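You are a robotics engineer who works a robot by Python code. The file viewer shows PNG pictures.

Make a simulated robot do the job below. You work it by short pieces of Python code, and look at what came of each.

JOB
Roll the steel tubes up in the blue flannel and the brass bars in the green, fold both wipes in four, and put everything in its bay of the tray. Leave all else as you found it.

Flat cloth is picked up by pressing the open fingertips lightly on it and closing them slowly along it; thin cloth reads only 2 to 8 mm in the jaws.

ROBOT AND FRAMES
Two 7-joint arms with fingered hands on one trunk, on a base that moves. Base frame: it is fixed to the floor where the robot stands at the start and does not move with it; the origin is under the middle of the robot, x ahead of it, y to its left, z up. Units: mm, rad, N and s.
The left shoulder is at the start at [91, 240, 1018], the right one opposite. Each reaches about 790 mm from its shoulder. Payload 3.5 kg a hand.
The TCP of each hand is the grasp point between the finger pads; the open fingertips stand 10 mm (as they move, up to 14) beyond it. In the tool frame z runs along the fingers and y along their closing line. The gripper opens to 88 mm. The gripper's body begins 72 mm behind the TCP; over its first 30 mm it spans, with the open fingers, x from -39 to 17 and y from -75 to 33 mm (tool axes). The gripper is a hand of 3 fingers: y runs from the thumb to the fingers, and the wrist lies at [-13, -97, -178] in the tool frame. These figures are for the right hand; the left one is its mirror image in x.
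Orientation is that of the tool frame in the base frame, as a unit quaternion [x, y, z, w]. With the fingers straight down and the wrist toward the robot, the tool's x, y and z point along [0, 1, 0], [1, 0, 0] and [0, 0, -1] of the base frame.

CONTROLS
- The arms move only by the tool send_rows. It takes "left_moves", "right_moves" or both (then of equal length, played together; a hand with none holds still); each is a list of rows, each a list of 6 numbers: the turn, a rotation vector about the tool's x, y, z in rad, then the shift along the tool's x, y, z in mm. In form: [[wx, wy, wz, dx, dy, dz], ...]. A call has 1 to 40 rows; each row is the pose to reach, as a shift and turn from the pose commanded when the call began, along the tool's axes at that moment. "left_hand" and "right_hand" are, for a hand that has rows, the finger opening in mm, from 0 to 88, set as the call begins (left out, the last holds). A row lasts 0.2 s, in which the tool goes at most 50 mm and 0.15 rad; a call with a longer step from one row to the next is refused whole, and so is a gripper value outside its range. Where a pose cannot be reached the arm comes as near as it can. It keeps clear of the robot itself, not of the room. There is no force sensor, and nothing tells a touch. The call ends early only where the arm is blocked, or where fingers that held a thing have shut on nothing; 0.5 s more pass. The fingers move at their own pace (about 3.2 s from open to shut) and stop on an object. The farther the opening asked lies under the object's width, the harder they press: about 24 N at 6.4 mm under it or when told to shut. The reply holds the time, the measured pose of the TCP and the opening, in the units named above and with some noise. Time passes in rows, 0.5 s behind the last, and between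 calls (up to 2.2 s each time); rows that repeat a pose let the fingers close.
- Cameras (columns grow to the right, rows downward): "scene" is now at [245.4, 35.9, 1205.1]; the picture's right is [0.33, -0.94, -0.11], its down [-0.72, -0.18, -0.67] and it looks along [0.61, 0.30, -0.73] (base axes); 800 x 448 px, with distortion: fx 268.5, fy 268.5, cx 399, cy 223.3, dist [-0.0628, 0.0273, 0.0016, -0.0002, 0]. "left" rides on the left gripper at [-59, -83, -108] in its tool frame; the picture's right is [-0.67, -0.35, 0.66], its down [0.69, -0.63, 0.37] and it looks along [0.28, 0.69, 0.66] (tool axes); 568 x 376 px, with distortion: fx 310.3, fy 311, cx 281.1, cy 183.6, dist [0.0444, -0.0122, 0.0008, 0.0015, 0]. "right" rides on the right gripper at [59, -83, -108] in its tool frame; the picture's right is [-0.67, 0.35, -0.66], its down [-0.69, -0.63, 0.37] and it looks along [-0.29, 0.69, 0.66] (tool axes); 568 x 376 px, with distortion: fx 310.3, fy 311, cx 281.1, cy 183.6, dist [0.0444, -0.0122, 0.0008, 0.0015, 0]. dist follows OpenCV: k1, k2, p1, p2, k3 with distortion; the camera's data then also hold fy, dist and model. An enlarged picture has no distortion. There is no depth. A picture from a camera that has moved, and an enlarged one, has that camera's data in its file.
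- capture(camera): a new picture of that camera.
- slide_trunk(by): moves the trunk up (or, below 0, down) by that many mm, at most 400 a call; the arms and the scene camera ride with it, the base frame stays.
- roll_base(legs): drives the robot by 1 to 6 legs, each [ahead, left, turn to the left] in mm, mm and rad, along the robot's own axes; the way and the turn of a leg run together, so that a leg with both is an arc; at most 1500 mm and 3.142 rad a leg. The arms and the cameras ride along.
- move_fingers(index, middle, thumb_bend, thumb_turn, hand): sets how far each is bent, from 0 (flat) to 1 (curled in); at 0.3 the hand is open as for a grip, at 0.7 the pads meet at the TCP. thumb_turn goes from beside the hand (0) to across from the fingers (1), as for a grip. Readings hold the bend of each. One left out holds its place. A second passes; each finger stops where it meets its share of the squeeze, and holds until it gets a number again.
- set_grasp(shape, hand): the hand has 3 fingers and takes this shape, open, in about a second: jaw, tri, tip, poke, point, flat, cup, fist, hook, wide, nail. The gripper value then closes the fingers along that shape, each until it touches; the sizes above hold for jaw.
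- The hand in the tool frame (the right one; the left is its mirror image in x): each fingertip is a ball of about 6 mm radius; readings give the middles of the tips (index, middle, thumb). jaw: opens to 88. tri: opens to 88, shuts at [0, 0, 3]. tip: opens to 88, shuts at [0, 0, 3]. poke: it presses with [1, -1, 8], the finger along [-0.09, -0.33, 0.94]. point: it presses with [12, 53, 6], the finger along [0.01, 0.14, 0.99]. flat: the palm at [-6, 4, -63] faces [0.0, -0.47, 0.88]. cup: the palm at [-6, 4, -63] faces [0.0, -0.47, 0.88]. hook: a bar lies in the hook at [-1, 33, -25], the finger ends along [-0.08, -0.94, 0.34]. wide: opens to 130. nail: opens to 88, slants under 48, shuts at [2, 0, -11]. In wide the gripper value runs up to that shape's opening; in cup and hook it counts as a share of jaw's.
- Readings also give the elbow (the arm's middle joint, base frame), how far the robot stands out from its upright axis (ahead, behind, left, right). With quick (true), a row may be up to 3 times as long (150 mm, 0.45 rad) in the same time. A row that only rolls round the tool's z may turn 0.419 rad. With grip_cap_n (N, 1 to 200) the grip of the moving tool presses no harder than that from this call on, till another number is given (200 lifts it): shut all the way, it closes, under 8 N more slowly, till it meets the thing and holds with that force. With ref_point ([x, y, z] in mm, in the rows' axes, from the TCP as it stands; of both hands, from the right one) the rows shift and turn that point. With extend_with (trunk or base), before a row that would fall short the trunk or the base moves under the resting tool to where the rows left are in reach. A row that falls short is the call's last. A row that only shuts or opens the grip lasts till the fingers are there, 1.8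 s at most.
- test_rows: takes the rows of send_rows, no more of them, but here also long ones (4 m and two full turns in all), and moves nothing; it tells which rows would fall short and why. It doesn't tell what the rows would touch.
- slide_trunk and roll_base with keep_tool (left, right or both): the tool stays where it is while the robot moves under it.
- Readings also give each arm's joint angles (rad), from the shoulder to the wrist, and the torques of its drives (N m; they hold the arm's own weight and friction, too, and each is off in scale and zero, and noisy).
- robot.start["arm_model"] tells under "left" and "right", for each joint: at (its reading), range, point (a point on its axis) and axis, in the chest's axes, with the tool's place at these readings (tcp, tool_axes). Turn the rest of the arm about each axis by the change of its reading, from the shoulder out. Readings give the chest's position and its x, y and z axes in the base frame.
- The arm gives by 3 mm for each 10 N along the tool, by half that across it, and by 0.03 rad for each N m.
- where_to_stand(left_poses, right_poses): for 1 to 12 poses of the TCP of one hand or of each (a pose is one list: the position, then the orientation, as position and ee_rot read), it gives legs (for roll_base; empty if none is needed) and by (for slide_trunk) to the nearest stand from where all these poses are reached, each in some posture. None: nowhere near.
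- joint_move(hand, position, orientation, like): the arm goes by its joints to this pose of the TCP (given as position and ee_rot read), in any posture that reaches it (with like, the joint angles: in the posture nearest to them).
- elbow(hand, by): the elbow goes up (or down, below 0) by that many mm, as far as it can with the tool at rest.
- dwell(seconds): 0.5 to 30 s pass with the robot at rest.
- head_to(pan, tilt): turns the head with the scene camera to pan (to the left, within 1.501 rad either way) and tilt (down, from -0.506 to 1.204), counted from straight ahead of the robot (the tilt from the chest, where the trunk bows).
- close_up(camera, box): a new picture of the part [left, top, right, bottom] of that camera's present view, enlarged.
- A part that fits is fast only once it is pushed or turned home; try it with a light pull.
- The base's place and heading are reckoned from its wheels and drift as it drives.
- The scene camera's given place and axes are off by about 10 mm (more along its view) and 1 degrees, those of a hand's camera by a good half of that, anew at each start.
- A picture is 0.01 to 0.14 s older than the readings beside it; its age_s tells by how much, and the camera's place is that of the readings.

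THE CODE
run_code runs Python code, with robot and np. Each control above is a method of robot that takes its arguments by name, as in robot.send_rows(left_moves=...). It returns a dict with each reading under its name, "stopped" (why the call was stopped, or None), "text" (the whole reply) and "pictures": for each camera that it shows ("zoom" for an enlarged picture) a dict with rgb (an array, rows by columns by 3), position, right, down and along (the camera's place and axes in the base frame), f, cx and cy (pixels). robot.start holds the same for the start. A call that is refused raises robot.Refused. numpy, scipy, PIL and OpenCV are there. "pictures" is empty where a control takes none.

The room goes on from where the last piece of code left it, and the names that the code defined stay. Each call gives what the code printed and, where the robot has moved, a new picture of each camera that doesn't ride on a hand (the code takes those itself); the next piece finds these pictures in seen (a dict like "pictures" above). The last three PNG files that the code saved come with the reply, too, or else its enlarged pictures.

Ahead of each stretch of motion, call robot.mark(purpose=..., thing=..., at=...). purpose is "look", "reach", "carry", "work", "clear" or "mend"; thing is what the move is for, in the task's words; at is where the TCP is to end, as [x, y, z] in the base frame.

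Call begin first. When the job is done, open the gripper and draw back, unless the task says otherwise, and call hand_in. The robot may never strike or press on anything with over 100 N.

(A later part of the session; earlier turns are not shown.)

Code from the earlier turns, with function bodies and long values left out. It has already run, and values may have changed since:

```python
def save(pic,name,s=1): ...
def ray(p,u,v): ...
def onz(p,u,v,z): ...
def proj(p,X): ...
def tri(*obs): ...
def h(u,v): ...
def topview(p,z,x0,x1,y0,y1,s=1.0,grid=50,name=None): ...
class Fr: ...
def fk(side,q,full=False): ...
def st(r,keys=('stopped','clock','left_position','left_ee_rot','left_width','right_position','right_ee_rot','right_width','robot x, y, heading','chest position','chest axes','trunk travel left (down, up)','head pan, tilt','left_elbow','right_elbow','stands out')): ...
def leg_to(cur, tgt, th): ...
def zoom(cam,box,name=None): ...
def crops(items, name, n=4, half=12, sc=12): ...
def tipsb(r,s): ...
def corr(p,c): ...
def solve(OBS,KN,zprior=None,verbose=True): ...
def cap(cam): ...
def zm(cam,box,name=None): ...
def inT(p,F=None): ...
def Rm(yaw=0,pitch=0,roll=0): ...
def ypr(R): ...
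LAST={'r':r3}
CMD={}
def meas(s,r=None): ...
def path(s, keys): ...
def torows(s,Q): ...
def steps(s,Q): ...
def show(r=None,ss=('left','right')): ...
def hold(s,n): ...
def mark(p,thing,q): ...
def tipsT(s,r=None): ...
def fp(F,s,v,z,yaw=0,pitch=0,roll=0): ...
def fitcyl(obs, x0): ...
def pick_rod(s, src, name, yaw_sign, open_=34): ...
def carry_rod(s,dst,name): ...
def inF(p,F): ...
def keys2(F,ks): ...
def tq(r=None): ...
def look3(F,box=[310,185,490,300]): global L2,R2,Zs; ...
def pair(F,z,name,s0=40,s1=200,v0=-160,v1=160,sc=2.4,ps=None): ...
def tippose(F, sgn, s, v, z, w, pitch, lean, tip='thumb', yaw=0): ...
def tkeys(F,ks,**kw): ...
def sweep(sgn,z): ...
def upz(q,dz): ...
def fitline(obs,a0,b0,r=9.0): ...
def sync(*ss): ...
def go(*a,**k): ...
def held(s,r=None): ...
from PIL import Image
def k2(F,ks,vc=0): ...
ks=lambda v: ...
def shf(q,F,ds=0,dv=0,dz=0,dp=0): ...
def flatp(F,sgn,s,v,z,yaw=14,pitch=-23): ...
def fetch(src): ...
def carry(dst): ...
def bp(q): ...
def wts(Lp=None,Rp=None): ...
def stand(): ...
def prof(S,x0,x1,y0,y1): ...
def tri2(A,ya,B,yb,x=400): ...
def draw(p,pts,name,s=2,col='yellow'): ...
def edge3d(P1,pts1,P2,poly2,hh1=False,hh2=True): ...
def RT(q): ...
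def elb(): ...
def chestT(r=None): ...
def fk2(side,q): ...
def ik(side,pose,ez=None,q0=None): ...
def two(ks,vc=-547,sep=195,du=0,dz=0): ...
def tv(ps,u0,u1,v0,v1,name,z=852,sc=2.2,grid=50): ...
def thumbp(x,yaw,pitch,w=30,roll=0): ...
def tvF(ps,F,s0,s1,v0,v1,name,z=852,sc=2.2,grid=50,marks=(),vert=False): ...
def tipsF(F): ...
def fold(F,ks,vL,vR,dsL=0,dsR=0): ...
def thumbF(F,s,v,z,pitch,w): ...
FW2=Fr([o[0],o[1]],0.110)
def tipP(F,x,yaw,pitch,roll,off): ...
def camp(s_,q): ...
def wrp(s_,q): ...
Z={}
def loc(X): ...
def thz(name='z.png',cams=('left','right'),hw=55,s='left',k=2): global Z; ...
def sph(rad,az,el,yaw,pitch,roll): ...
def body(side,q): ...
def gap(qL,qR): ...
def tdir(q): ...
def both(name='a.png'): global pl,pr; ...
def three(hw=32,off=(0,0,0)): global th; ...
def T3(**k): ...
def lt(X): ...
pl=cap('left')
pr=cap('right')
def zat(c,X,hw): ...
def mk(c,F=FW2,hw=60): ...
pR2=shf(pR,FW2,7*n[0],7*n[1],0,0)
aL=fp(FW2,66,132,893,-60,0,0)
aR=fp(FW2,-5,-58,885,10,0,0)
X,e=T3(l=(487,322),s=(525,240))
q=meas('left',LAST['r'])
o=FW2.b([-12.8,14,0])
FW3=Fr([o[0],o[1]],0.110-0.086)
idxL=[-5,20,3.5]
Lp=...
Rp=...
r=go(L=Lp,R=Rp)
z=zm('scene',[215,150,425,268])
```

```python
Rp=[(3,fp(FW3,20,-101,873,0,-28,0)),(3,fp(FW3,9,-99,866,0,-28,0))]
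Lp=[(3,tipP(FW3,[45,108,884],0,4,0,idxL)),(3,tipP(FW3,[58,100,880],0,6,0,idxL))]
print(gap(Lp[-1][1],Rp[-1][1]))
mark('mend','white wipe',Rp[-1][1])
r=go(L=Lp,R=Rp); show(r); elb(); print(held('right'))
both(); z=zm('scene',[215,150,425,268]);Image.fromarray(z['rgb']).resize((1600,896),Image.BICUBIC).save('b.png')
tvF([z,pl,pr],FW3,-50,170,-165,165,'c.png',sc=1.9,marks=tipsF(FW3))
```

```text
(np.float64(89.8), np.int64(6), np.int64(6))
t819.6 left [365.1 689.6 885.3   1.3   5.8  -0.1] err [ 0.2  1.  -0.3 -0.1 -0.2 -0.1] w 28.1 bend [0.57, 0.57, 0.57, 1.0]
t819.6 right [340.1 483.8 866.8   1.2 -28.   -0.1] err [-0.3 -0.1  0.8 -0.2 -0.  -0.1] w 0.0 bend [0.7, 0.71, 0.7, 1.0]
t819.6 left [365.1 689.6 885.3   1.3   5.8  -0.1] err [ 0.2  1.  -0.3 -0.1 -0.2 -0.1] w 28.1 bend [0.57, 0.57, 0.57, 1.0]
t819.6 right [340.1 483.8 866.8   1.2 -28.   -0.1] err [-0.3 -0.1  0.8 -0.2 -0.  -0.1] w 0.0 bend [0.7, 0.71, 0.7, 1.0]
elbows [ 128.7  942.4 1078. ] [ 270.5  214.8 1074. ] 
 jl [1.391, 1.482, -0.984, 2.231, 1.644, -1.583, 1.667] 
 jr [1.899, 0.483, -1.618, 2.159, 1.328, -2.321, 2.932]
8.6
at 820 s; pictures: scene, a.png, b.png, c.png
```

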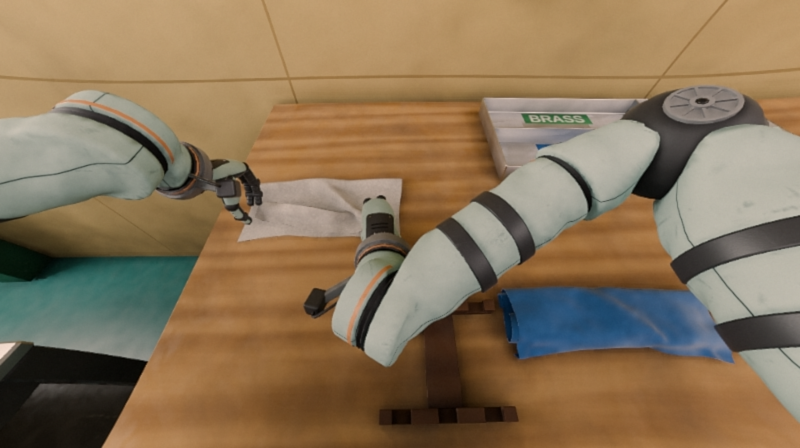

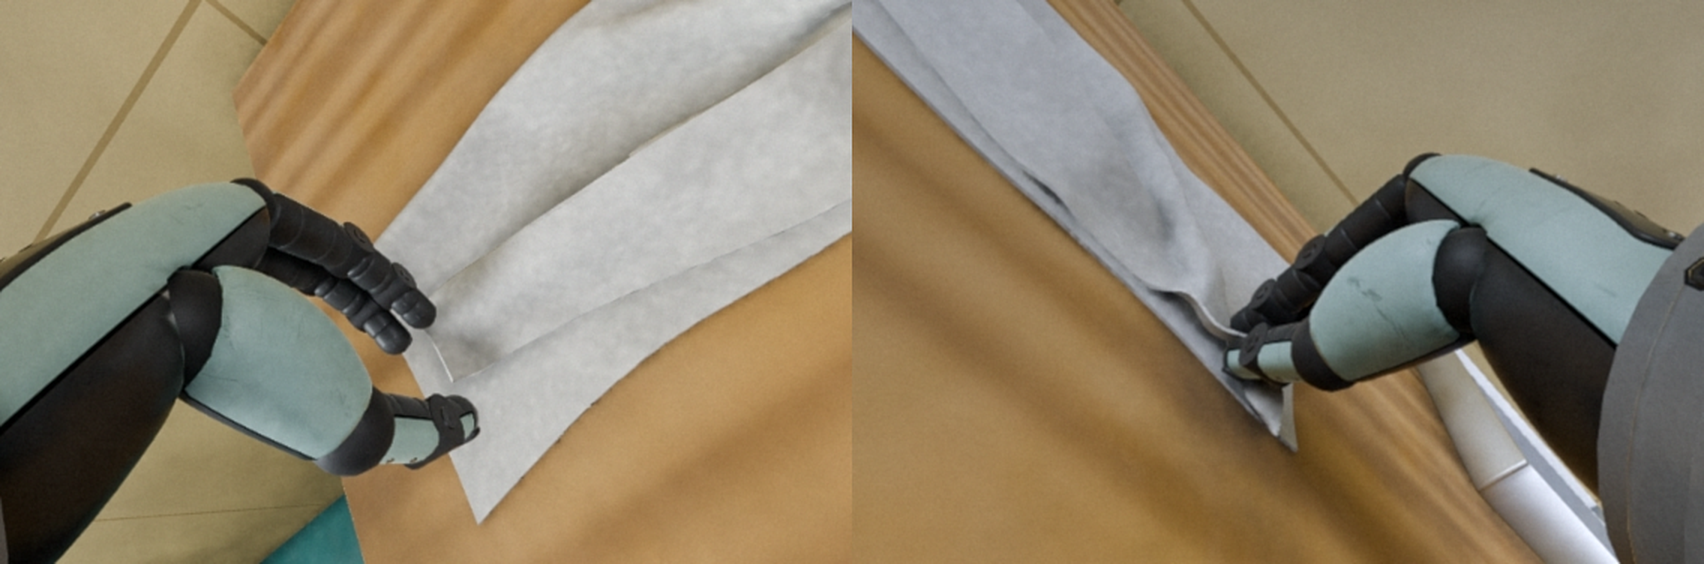

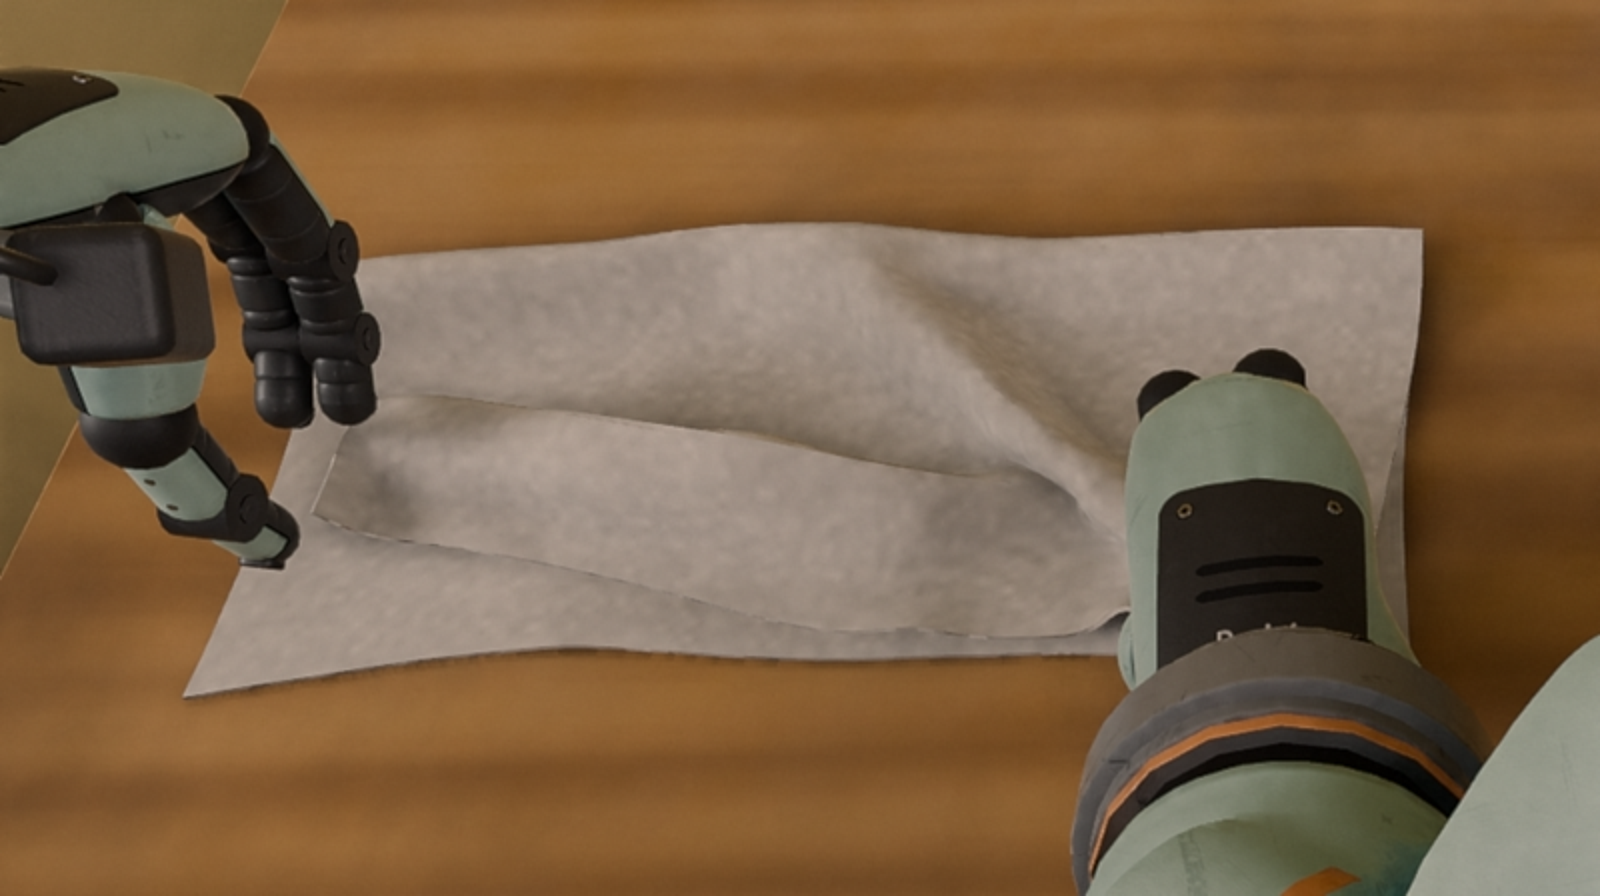

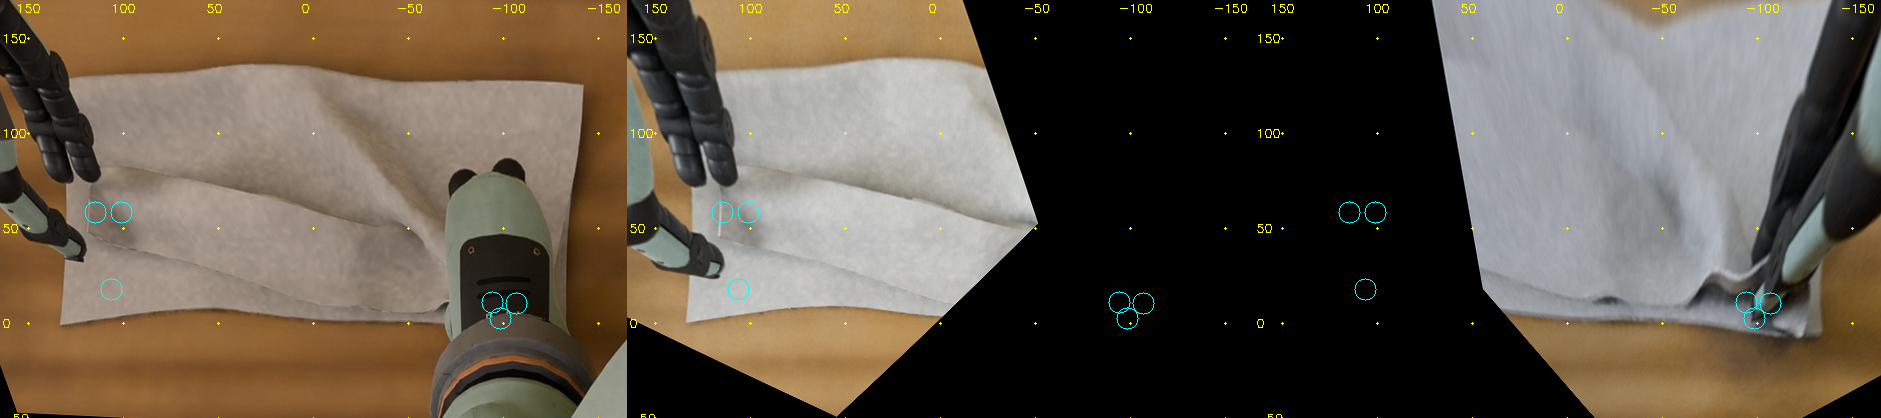

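```python
d=np.array([52.,-15.]);d/=np.linalg.norm(d); yw=np.degrees(np.arctan2(d[1],d[0])); t0=np.array([9.,119.])
def sm(w,z=860.3): c=t0+d*(w/2+6.5); return fp(FW3,c[0],c[1],z,yw,-2,0)
mark('mend','white wipe',sm(8))
go(L=[(4,sm(42,874)),(3,sm(42))],lh=42); show(ss=('left',)); print(tipsF(FW3)[:3])
r=go(L=[(6,sm(8)),(1,sm(8))],lh=8); show(r,ss=('left',)); print(tipsF(FW3)[:3])
both(); z=zm('scene',[215,150,425,268]);Image.fromarray(z['rgb']).resize((1600,896),Image.BICUBIC).save('b.png')
tvF([z,pl,pr],FW3,-50,170,-165,165,'c.png',sc=1.9,marks=tipsF(FW3))
```

```text
t821.5 left [361.4 695.5 861.8 -14.7  -2.    0.2] err [-0.3  0.6  1.5  0.  -0.   0.2] w 41.1 bend [0.51, 0.51, 0.52, 1.0]
t821.5 left [361.4 695.5 861.8 -14.7  -2.    0.2] err [-0.3  0.6  1.5  0.  -0.   0.2] w 41.1 bend [0.51, 0.51, 0.52, 1.0]
[array([ 59.4, 100.2, 859.4]), array([ 63.6, 112.7, 859.7]), array([  9.9, 119.5, 857.5])]
t823.4 left [345.3 699.2 861.8 -14.7  -2.1   0.1] err [-0.  -0.   1.5  0.  -0.1  0.1] w 9.2 bend [0.69, 0.7, 0.66, 1.0]
t823.4 left [345.3 699.2 861.8 -14.7  -2.1   0.1] err [-0.  -0.   1.5  0.  -0.1  0.1] w 9.2 bend [0.69, 0.7, 0.66, 1.0]
[array([ 26.8, 108.1, 860.5]), array([ 28.2, 122.4, 860.5]), array([ 14.2, 116.8, 861.4])]
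at 823 s; pictures: scene, a.png, b.png, c.png
```

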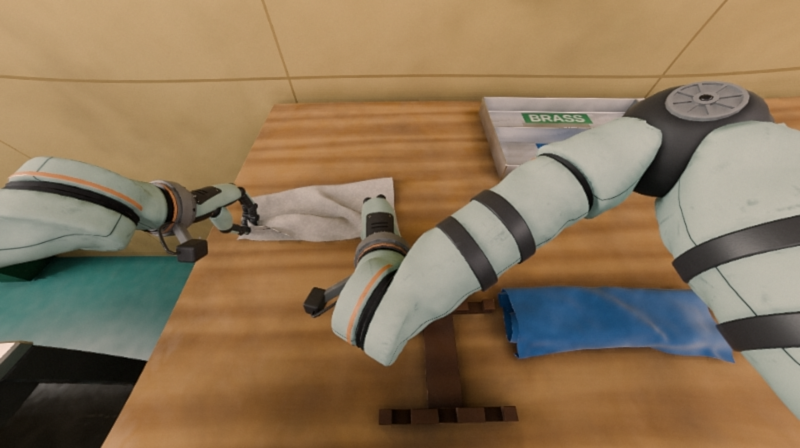

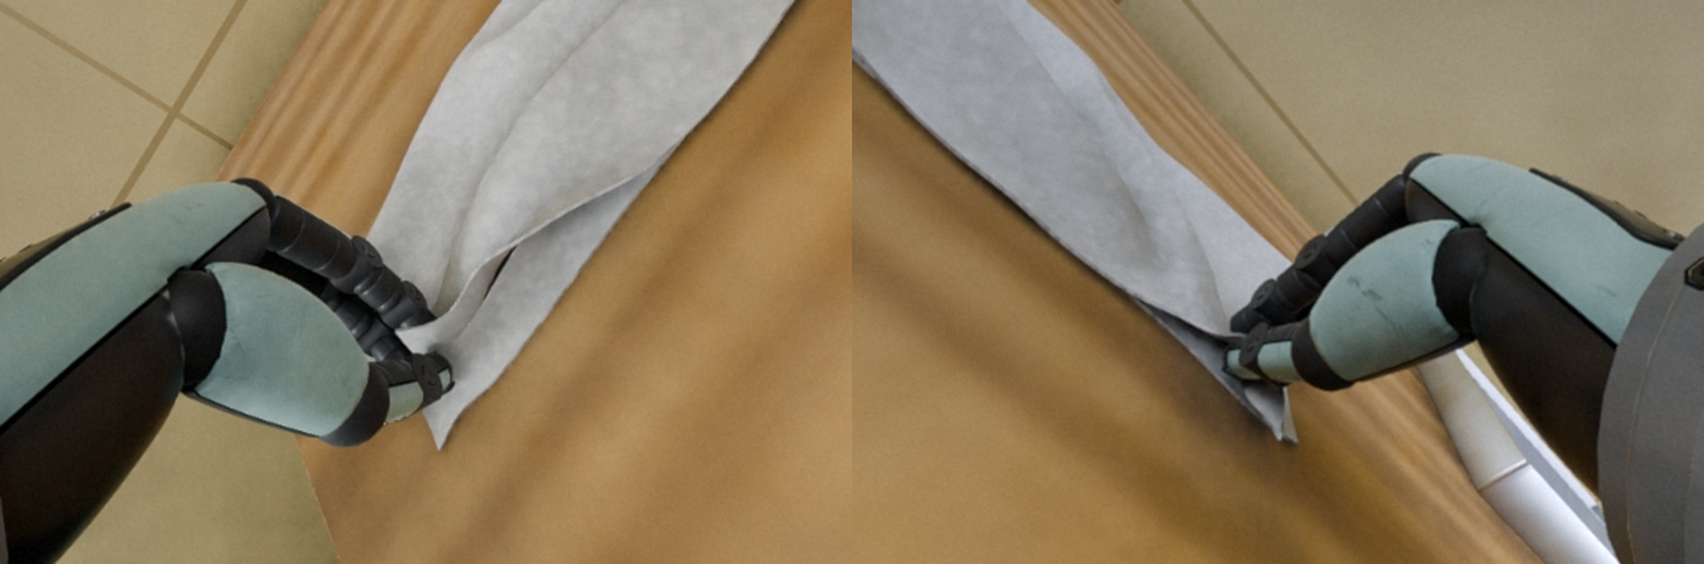

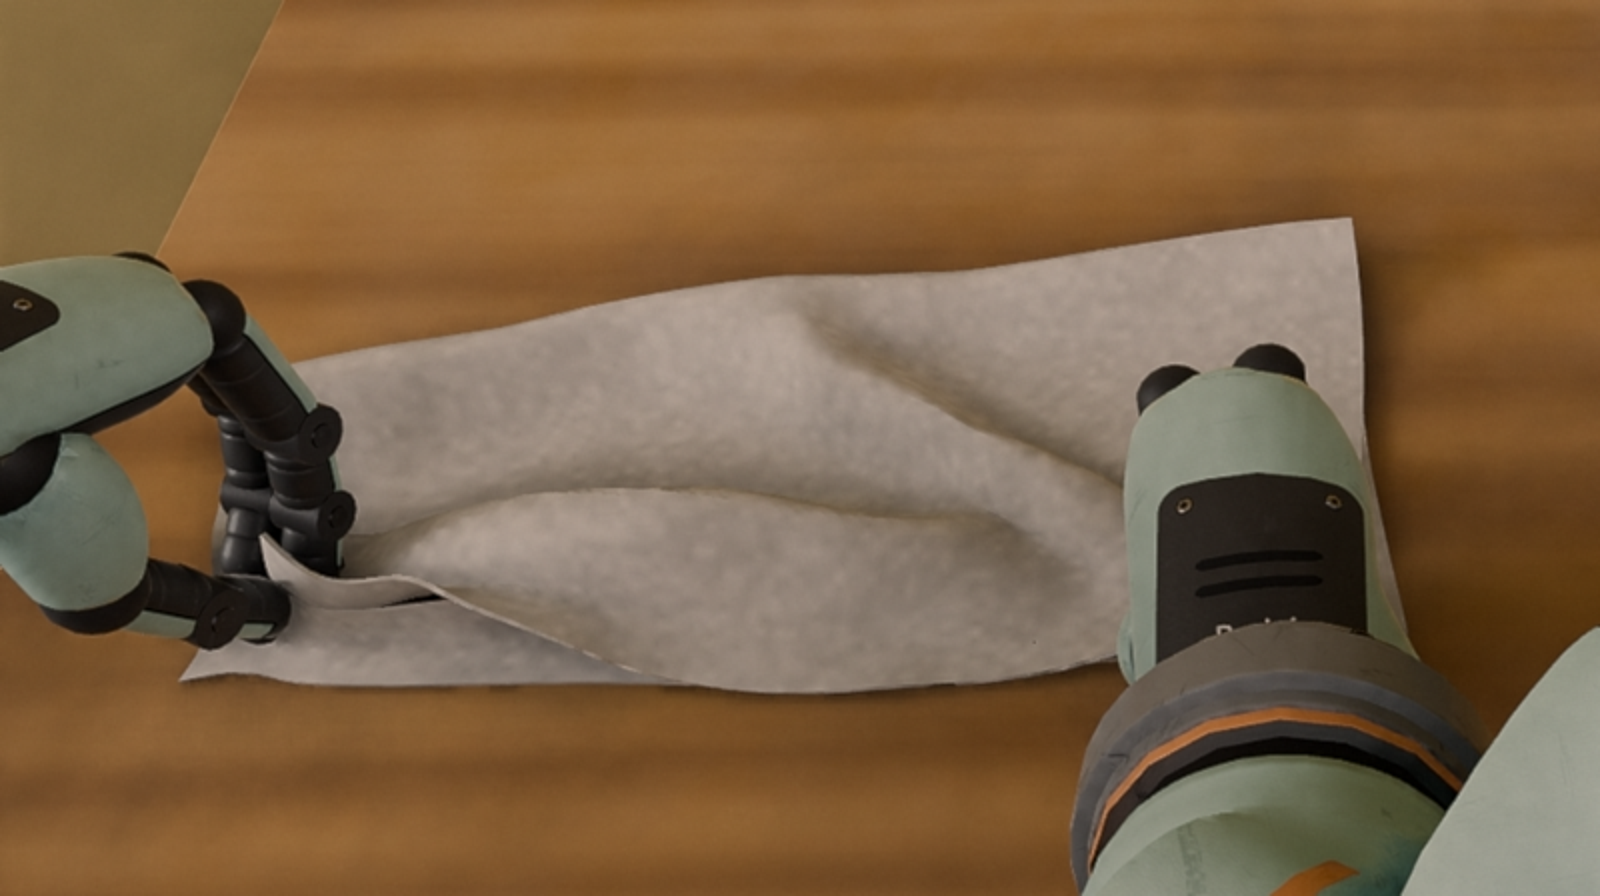

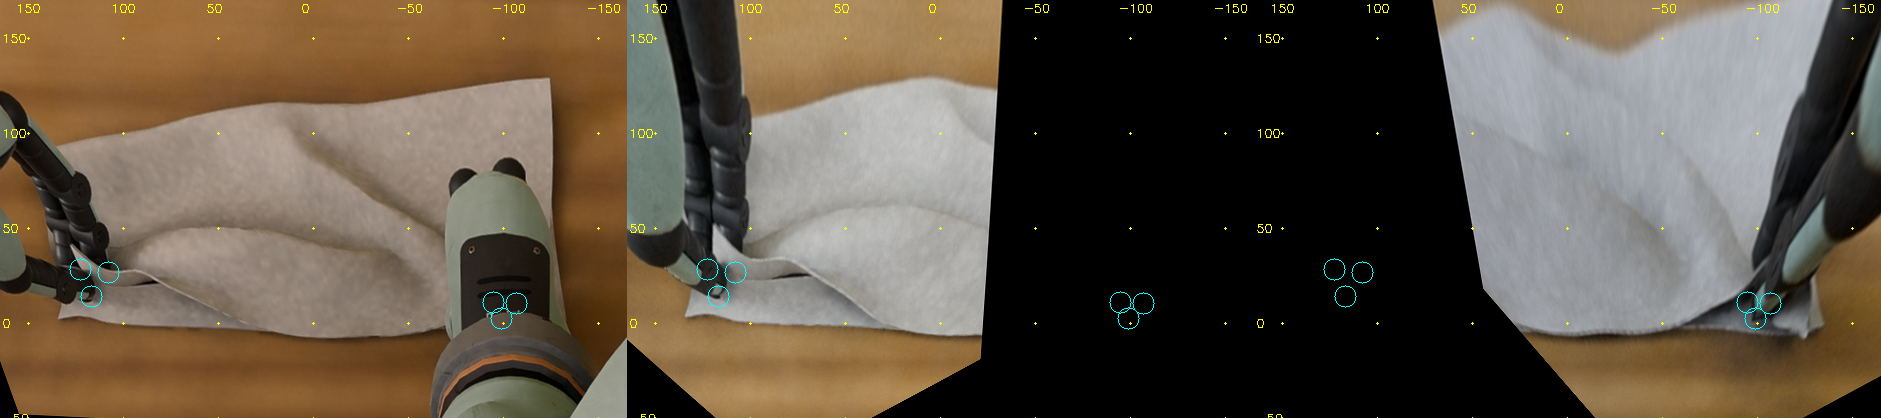

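```python
q0=CMD['left'].copy()
b1=shf(q0,FW3,-3,1,6,4); b2=shf(q0,FW3,-22,5,6,6); b3=shf(q0,FW3,-24,5,26,4)
mark('mend','white wipe',b3)
r=go(L=[(2,b1),(3,b2),(3,b3)],lh=24); show(r,ss=('left',))
b4=fp(FW3,42,116,890,0,0,0)
r=go(L=[(6,b4)],lh=56); show(r,ss=('left',)); print(tipsF(FW3)[:3])
both(); z=zm('scene',[215,150,425,268]);Image.fromarray(z['rgb']).resize((1600,896),Image.BICUBIC).save('b.png')
tvF([z,pl,pr],FW3,-50,170,-165,165,'c.png',sc=1.9,marks=tipsF(FW3))
```

```text
t825.5 left [321.  704.4 886.5 -14.9   2.3  -0.1] err [-0.2  0.8  0.2 -0.1  0.3 -0.1] w 22.6 bend [0.59, 0.59, 0.6, 1.0]
t825.5 left [321.  704.4 886.5 -14.9   2.3  -0.1] err [-0.2  0.8  0.2 -0.1  0.3 -0.1] w 22.6 bend [0.59, 0.59, 0.6, 1.0]
t827.0 left [367.7 700.7 889.8   1.3  -0.2  -0. ] err [-0.4  1.  -0.2 -0.1 -0.2 -0. ] w 57.0 bend [0.45, 0.45, 0.44, 0.99]
t827.0 left [367.7 700.7 889.8   1.3  -0.2  -0. ] err [-0.4  1.  -0.2 -0.1 -0.2 -0. ] w 57.0 bend [0.45, 0.45, 0.44, 0.99]
[array([ 75.3, 111.8, 887.1]), array([ 76.1, 125.7, 887. ]), array([  7.1, 117. , 887. ])]
at 827 s; pictures: scene, a.png, b.png, c.png
```

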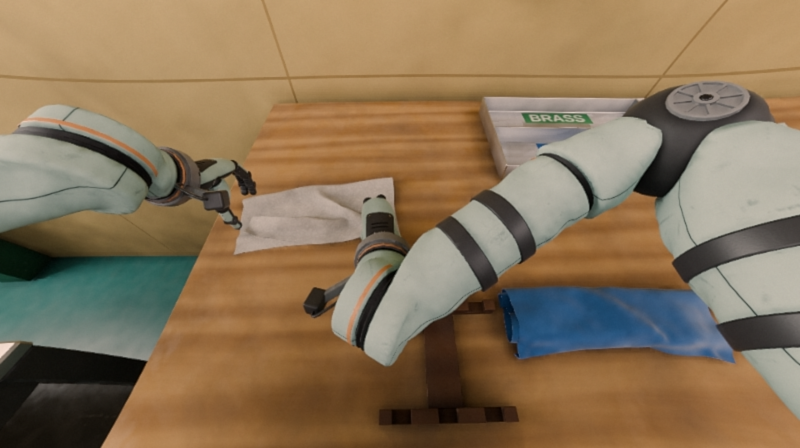

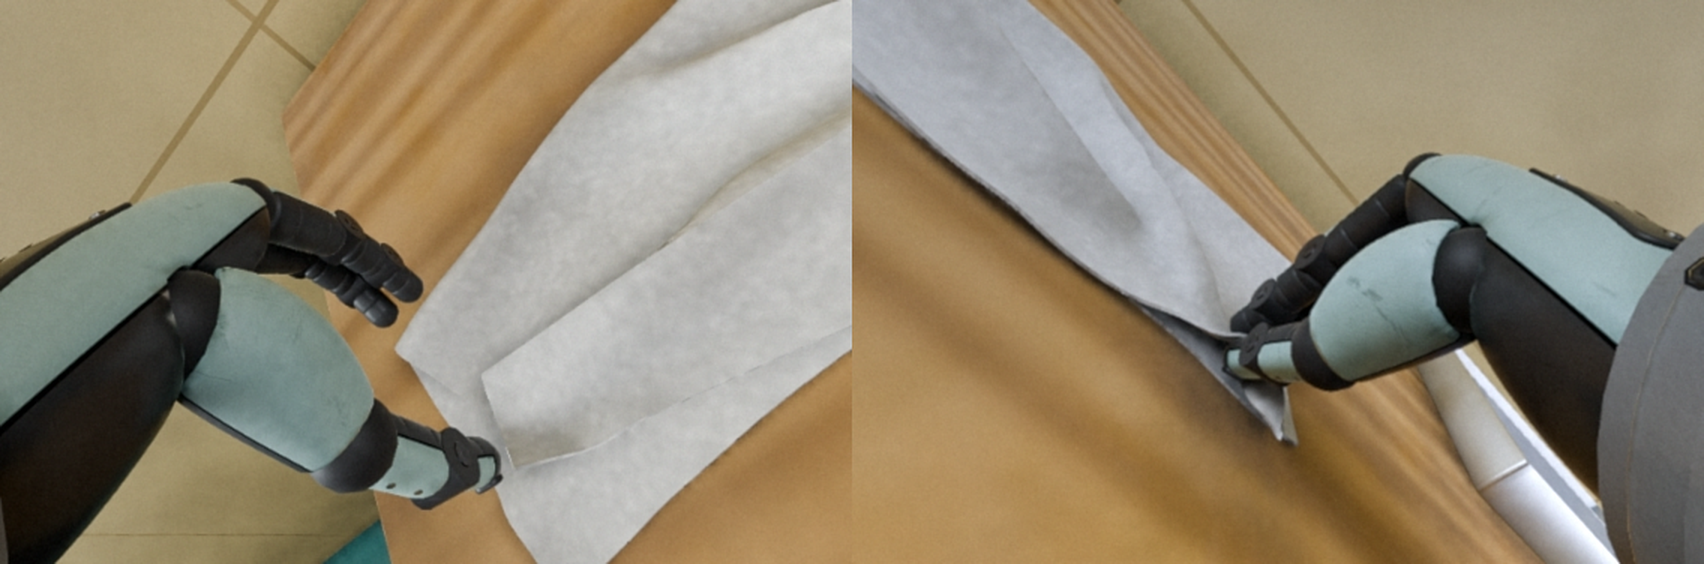

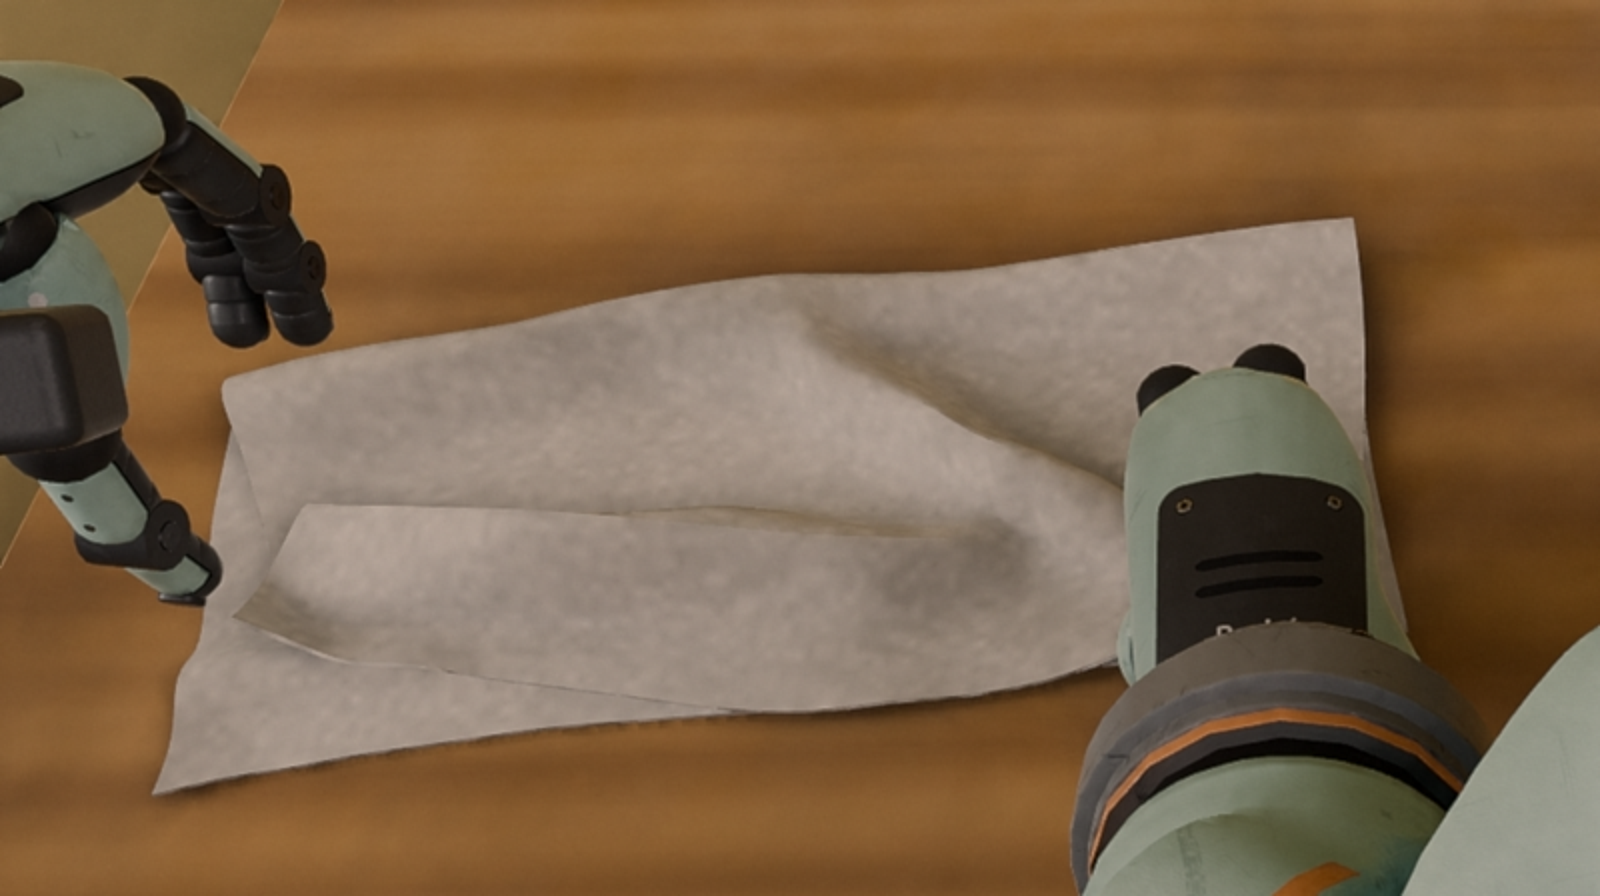

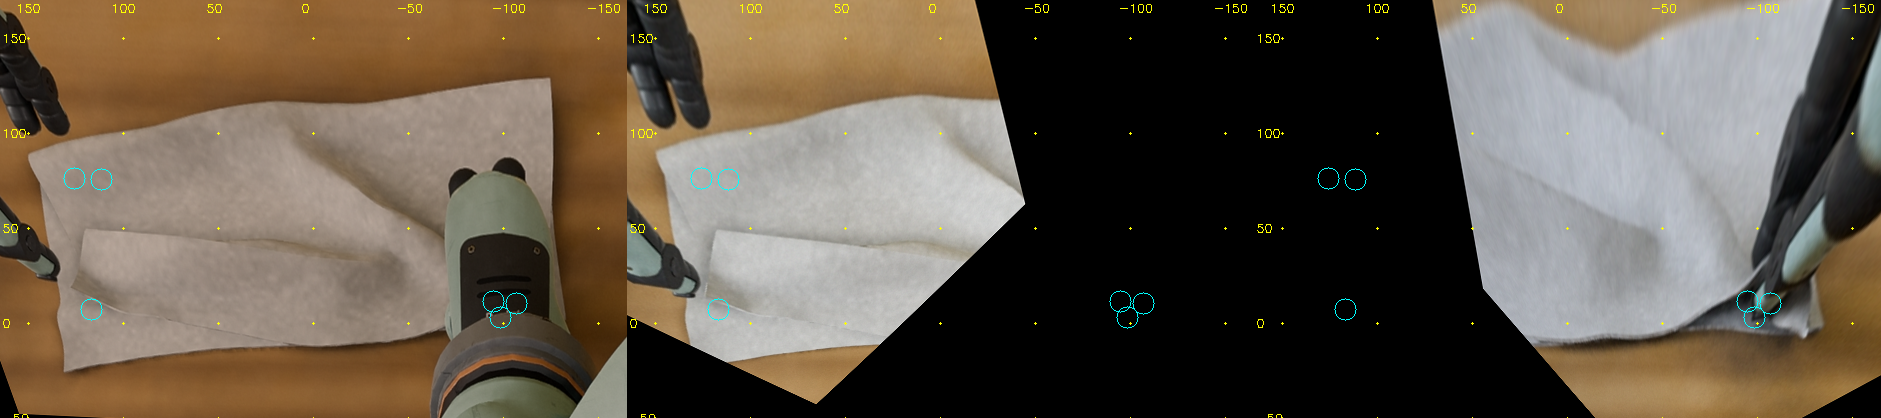

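```python
d=np.array([np.cos(np.radians(-8)),np.sin(np.radians(-8))]); f0=np.array([73.,101.])
def st(w,z=860.3): c=f0-d*(w/2+6); return fp(FW3,c[0],c[1],z,-8,2,0)
mark('mend','white wipe',st(82))
go(L=[(3,st(44,872)),(3,st(44,860))],lh=44); show(ss=('left',)); print(tipsF(FW3)[:3])
r=go(L=[(7,st(82,858.8)),(1,st(82,858.8))],lh=82); show(r,ss=('left',)); print(tipsF(FW3)[:3])
both(); z=zm('scene',[215,150,425,268]);Image.fromarray(z['rgb']).resize((1600,896),Image.BICUBIC).save('b.png')
tvF([z,pl,pr],FW3,-60,160,-165,165,'c.png',sc=1.9,marks=tipsF(FW3))
```

```text
t828.4 left [371.5 689.2 861.9  -6.4   1.6   0. ] err [-0.3  0.5  1.9  0.2 -0.4  0. ] w 44.0 bend [0.5, 0.5, 0.51, 1.0]
t828.4 left [371.5 689.2 861.9  -6.4   1.6   0. ] err [-0.3  0.5  1.9  0.2 -0.4  0. ] w 44.0 bend [0.5, 0.5, 0.51, 1.0]
[array([ 71.2,  97.3, 858.1]), array([ 73.7, 110.1, 858.3]), array([ 16.4, 109.6, 859.7])]
t830.5 left [353.6 691.4 861.7  -6.6   1.1   0. ] err [ 0.7  0.6  2.9  0.  -0.9  0. ] w 80.7 bend [0.34, 0.32, 0.34, 0.97]
t830.5 left [353.6 691.4 861.7  -6.6   1.1   0. ] err [ 0.7  0.6  2.9  0.  -0.9  0. ] w 80.7 bend [0.34, 0.32, 0.34, 0.97]
[array([ 69.8,  97.7, 856.5]), array([ 75.1, 109.9, 857.7]), array([-19.3, 114.3, 860.8])]
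at 831 s; pictures: scene, a.png, b.png, c.png
```

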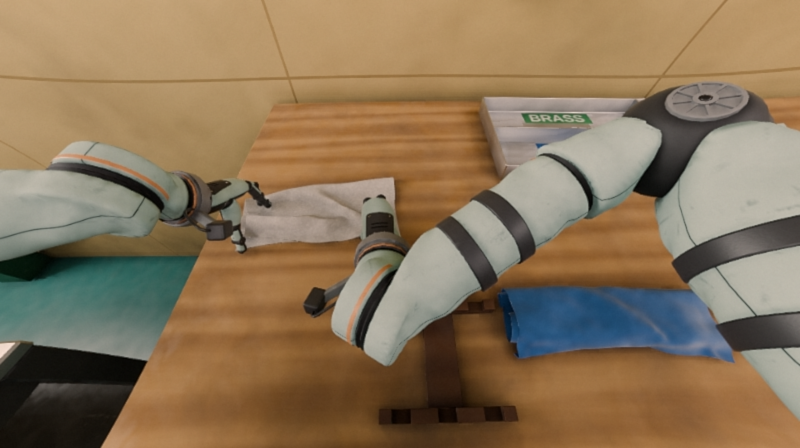

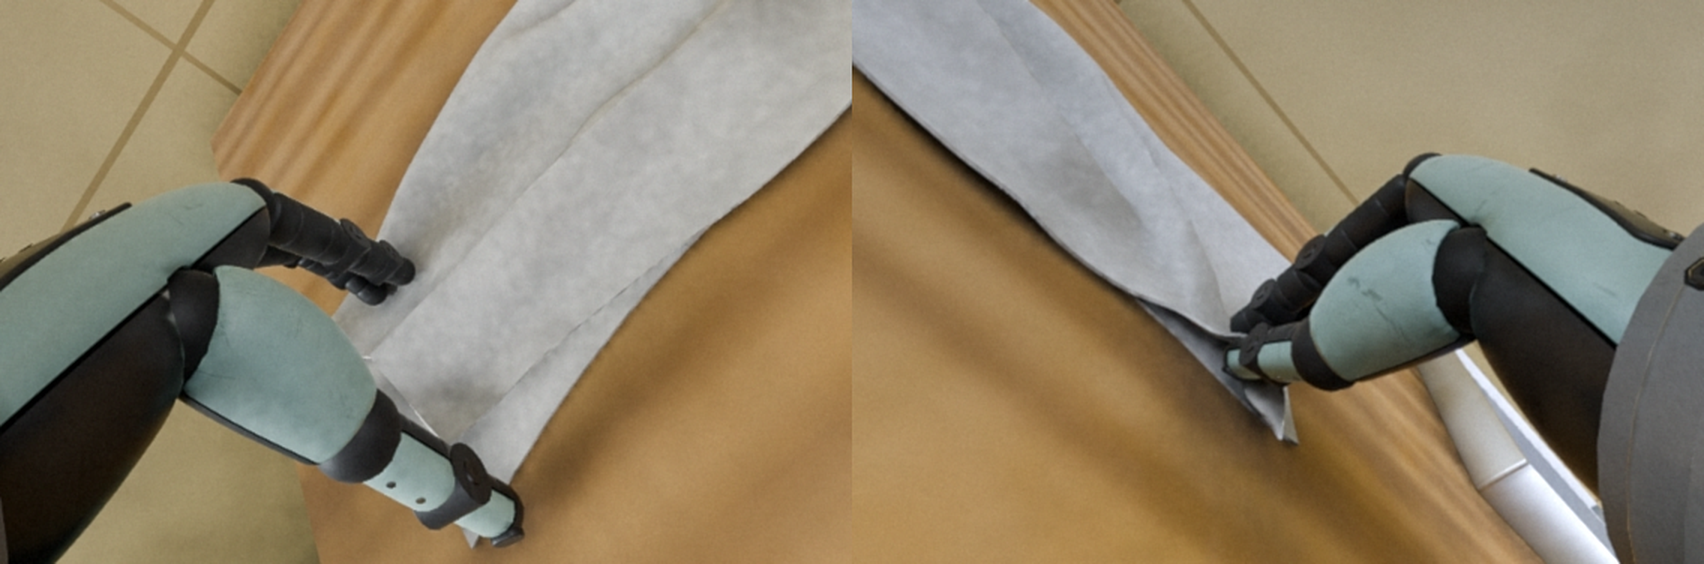

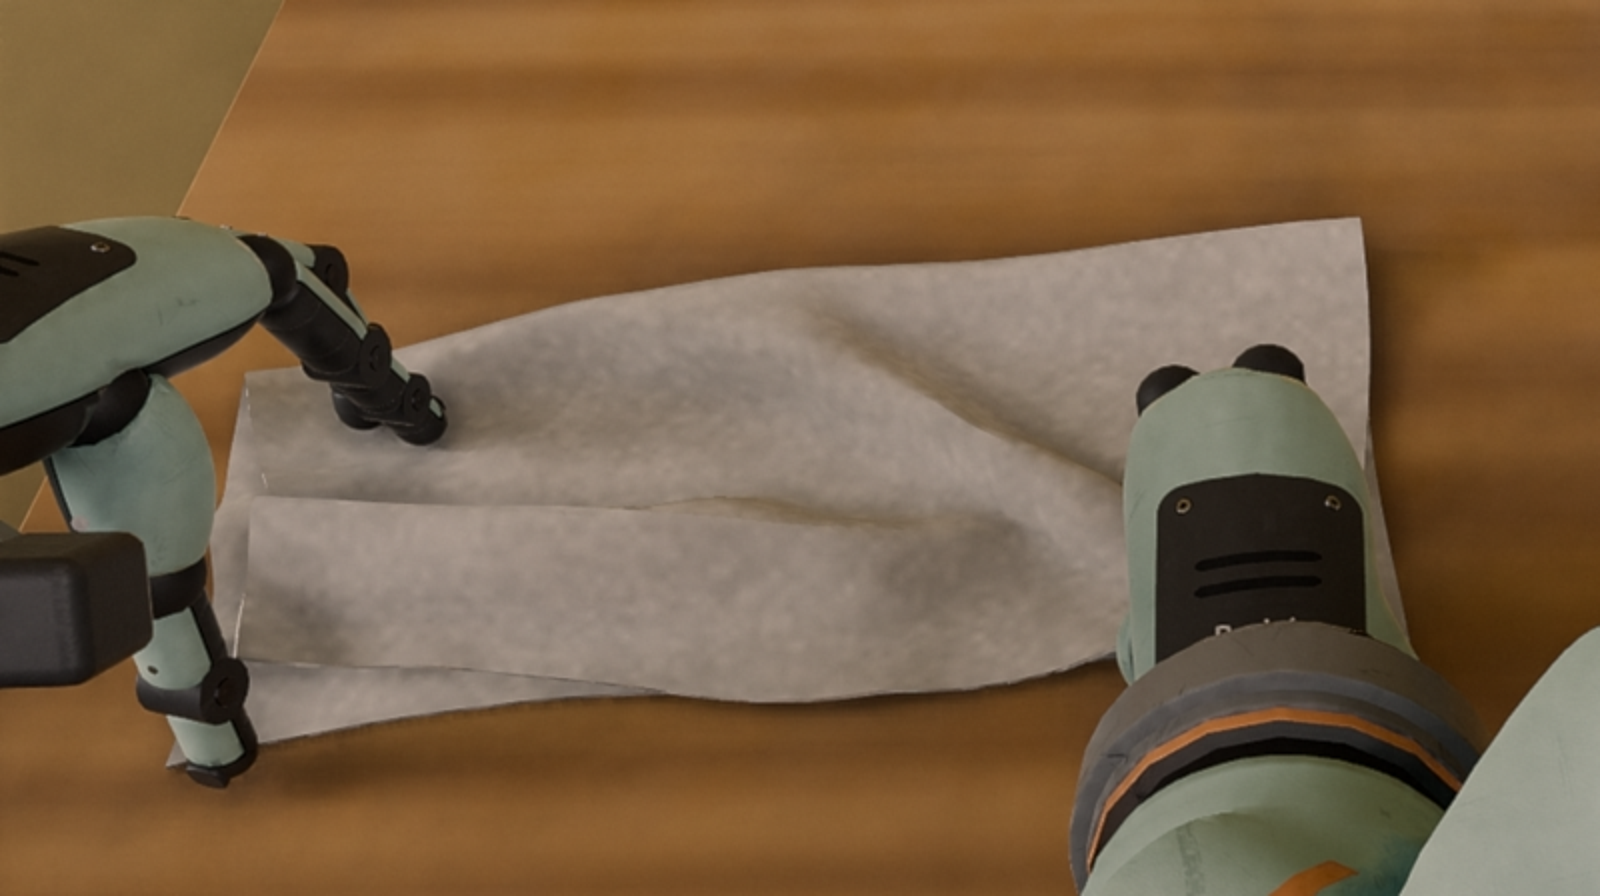

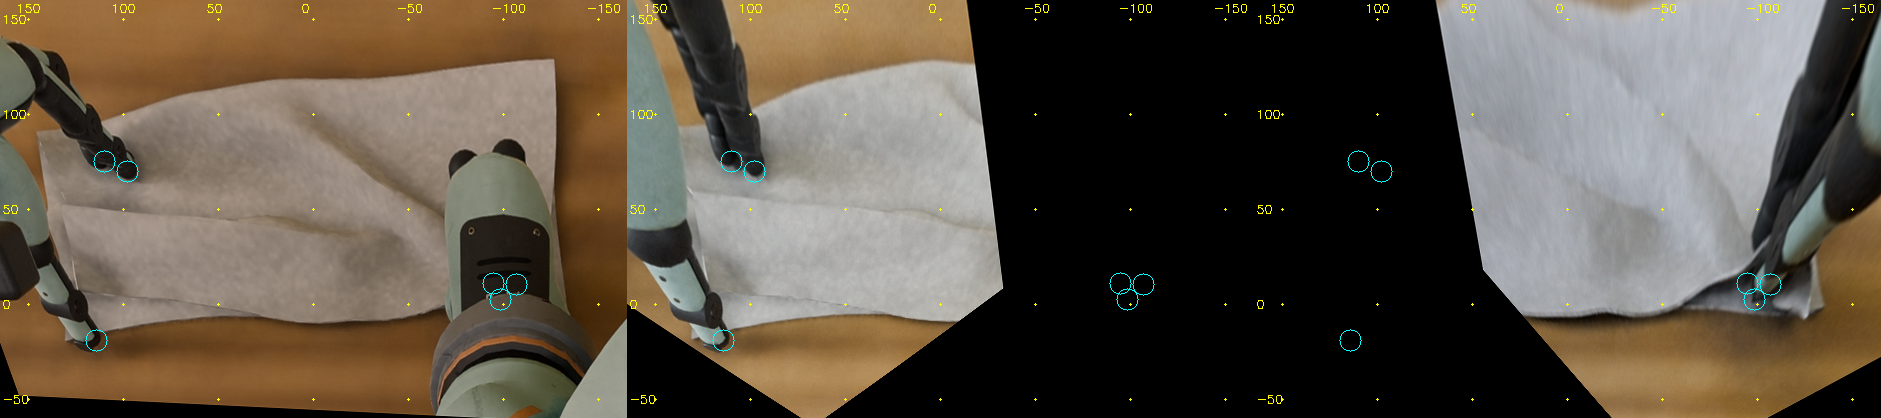

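```python
f0=np.array([72.5,103.])
def st(w,zf,p): return tipP(FW3,[f0[0],f0[1],zf],-8,p,0,[2,w/2+6,3.0])
mark('mend','white wipe',st(84,855.5,-1))
go(L=[(2,st(78,856.3,7)),(6,st(41,856.3,14)),(1,st(41,856.3,14))],lh=41); print(tipsF(FW3)[:3])
go(L=[(4,st(41,855.7,-0.8))]); show(ss=('left',)); print(tipsF(FW3)[:3])
r=go(L=[(8,st(85,855.2,-1.2)),(1,st(85,855.2,-1.2))],lh=85); show(r,ss=('left',)); print(tipsF(FW3)[:3])
both(); z=zm('scene',[215,150,425,268]);Image.fromarray(z['rgb']).resize((1600,896),Image.BICUBIC).save('b.png')
tvF([z,pl,pr],FW3,-60,160,-165,165,'c.png',sc=1.9,marks=tipsF(FW3))
```

```text
t832.6 left [373.5 689.  866.   -6.7  13.8  -0. ] err [-0.4  0.8  0.4 -0.  -0.2 -0. ] w 28.9 bend [0.58, 0.56, 0.58, 1.0]
[array([ 64.5,  97.6, 858.3]), array([ 68.5, 110.8, 858. ]), array([ 27.8, 107.6, 869. ])]
t833.7 left [371.2 688.2 862.5  -6.7  -0.7   0. ] err [-1.1 -0.3  4.2 -0.1  0.1  0. ] w 29.2 bend [0.57, 0.56, 0.58, 1.0]
t833.7 left [371.2 688.2 862.5  -6.7  -0.7   0. ] err [-1.1 -0.3  4.2 -0.1  0.1  0. ] w 29.2 bend [0.57, 0.56, 0.58, 1.0]
[array([ 63.7,  96.3, 860. ]), array([ 67.5, 109.8, 859.9]), array([ 25.4, 106.8, 860.5])]
t836.9 left [350.2 691.6 860.4  -6.6  -0.4   0. ] err [-0.3  0.6  3.2  0.   0.8  0. ] w 83.6 bend [0.32, 0.31, 0.31, 0.97]
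t836.9 left [350.2 691.6 860.4  -6.6  -0.4   0. ] err [-0.3  0.6  3.2  0.   0.8  0. ] w 83.6 bend [0.32, 0.31, 0.31, 0.97]
[array([ 71.2,  96.7, 857.6]), array([ 73.7, 110.5, 857.6]), array([-24.4, 115.7, 857.9])]
at 837 s; pictures: scene, a.png, b.png, c.png
```

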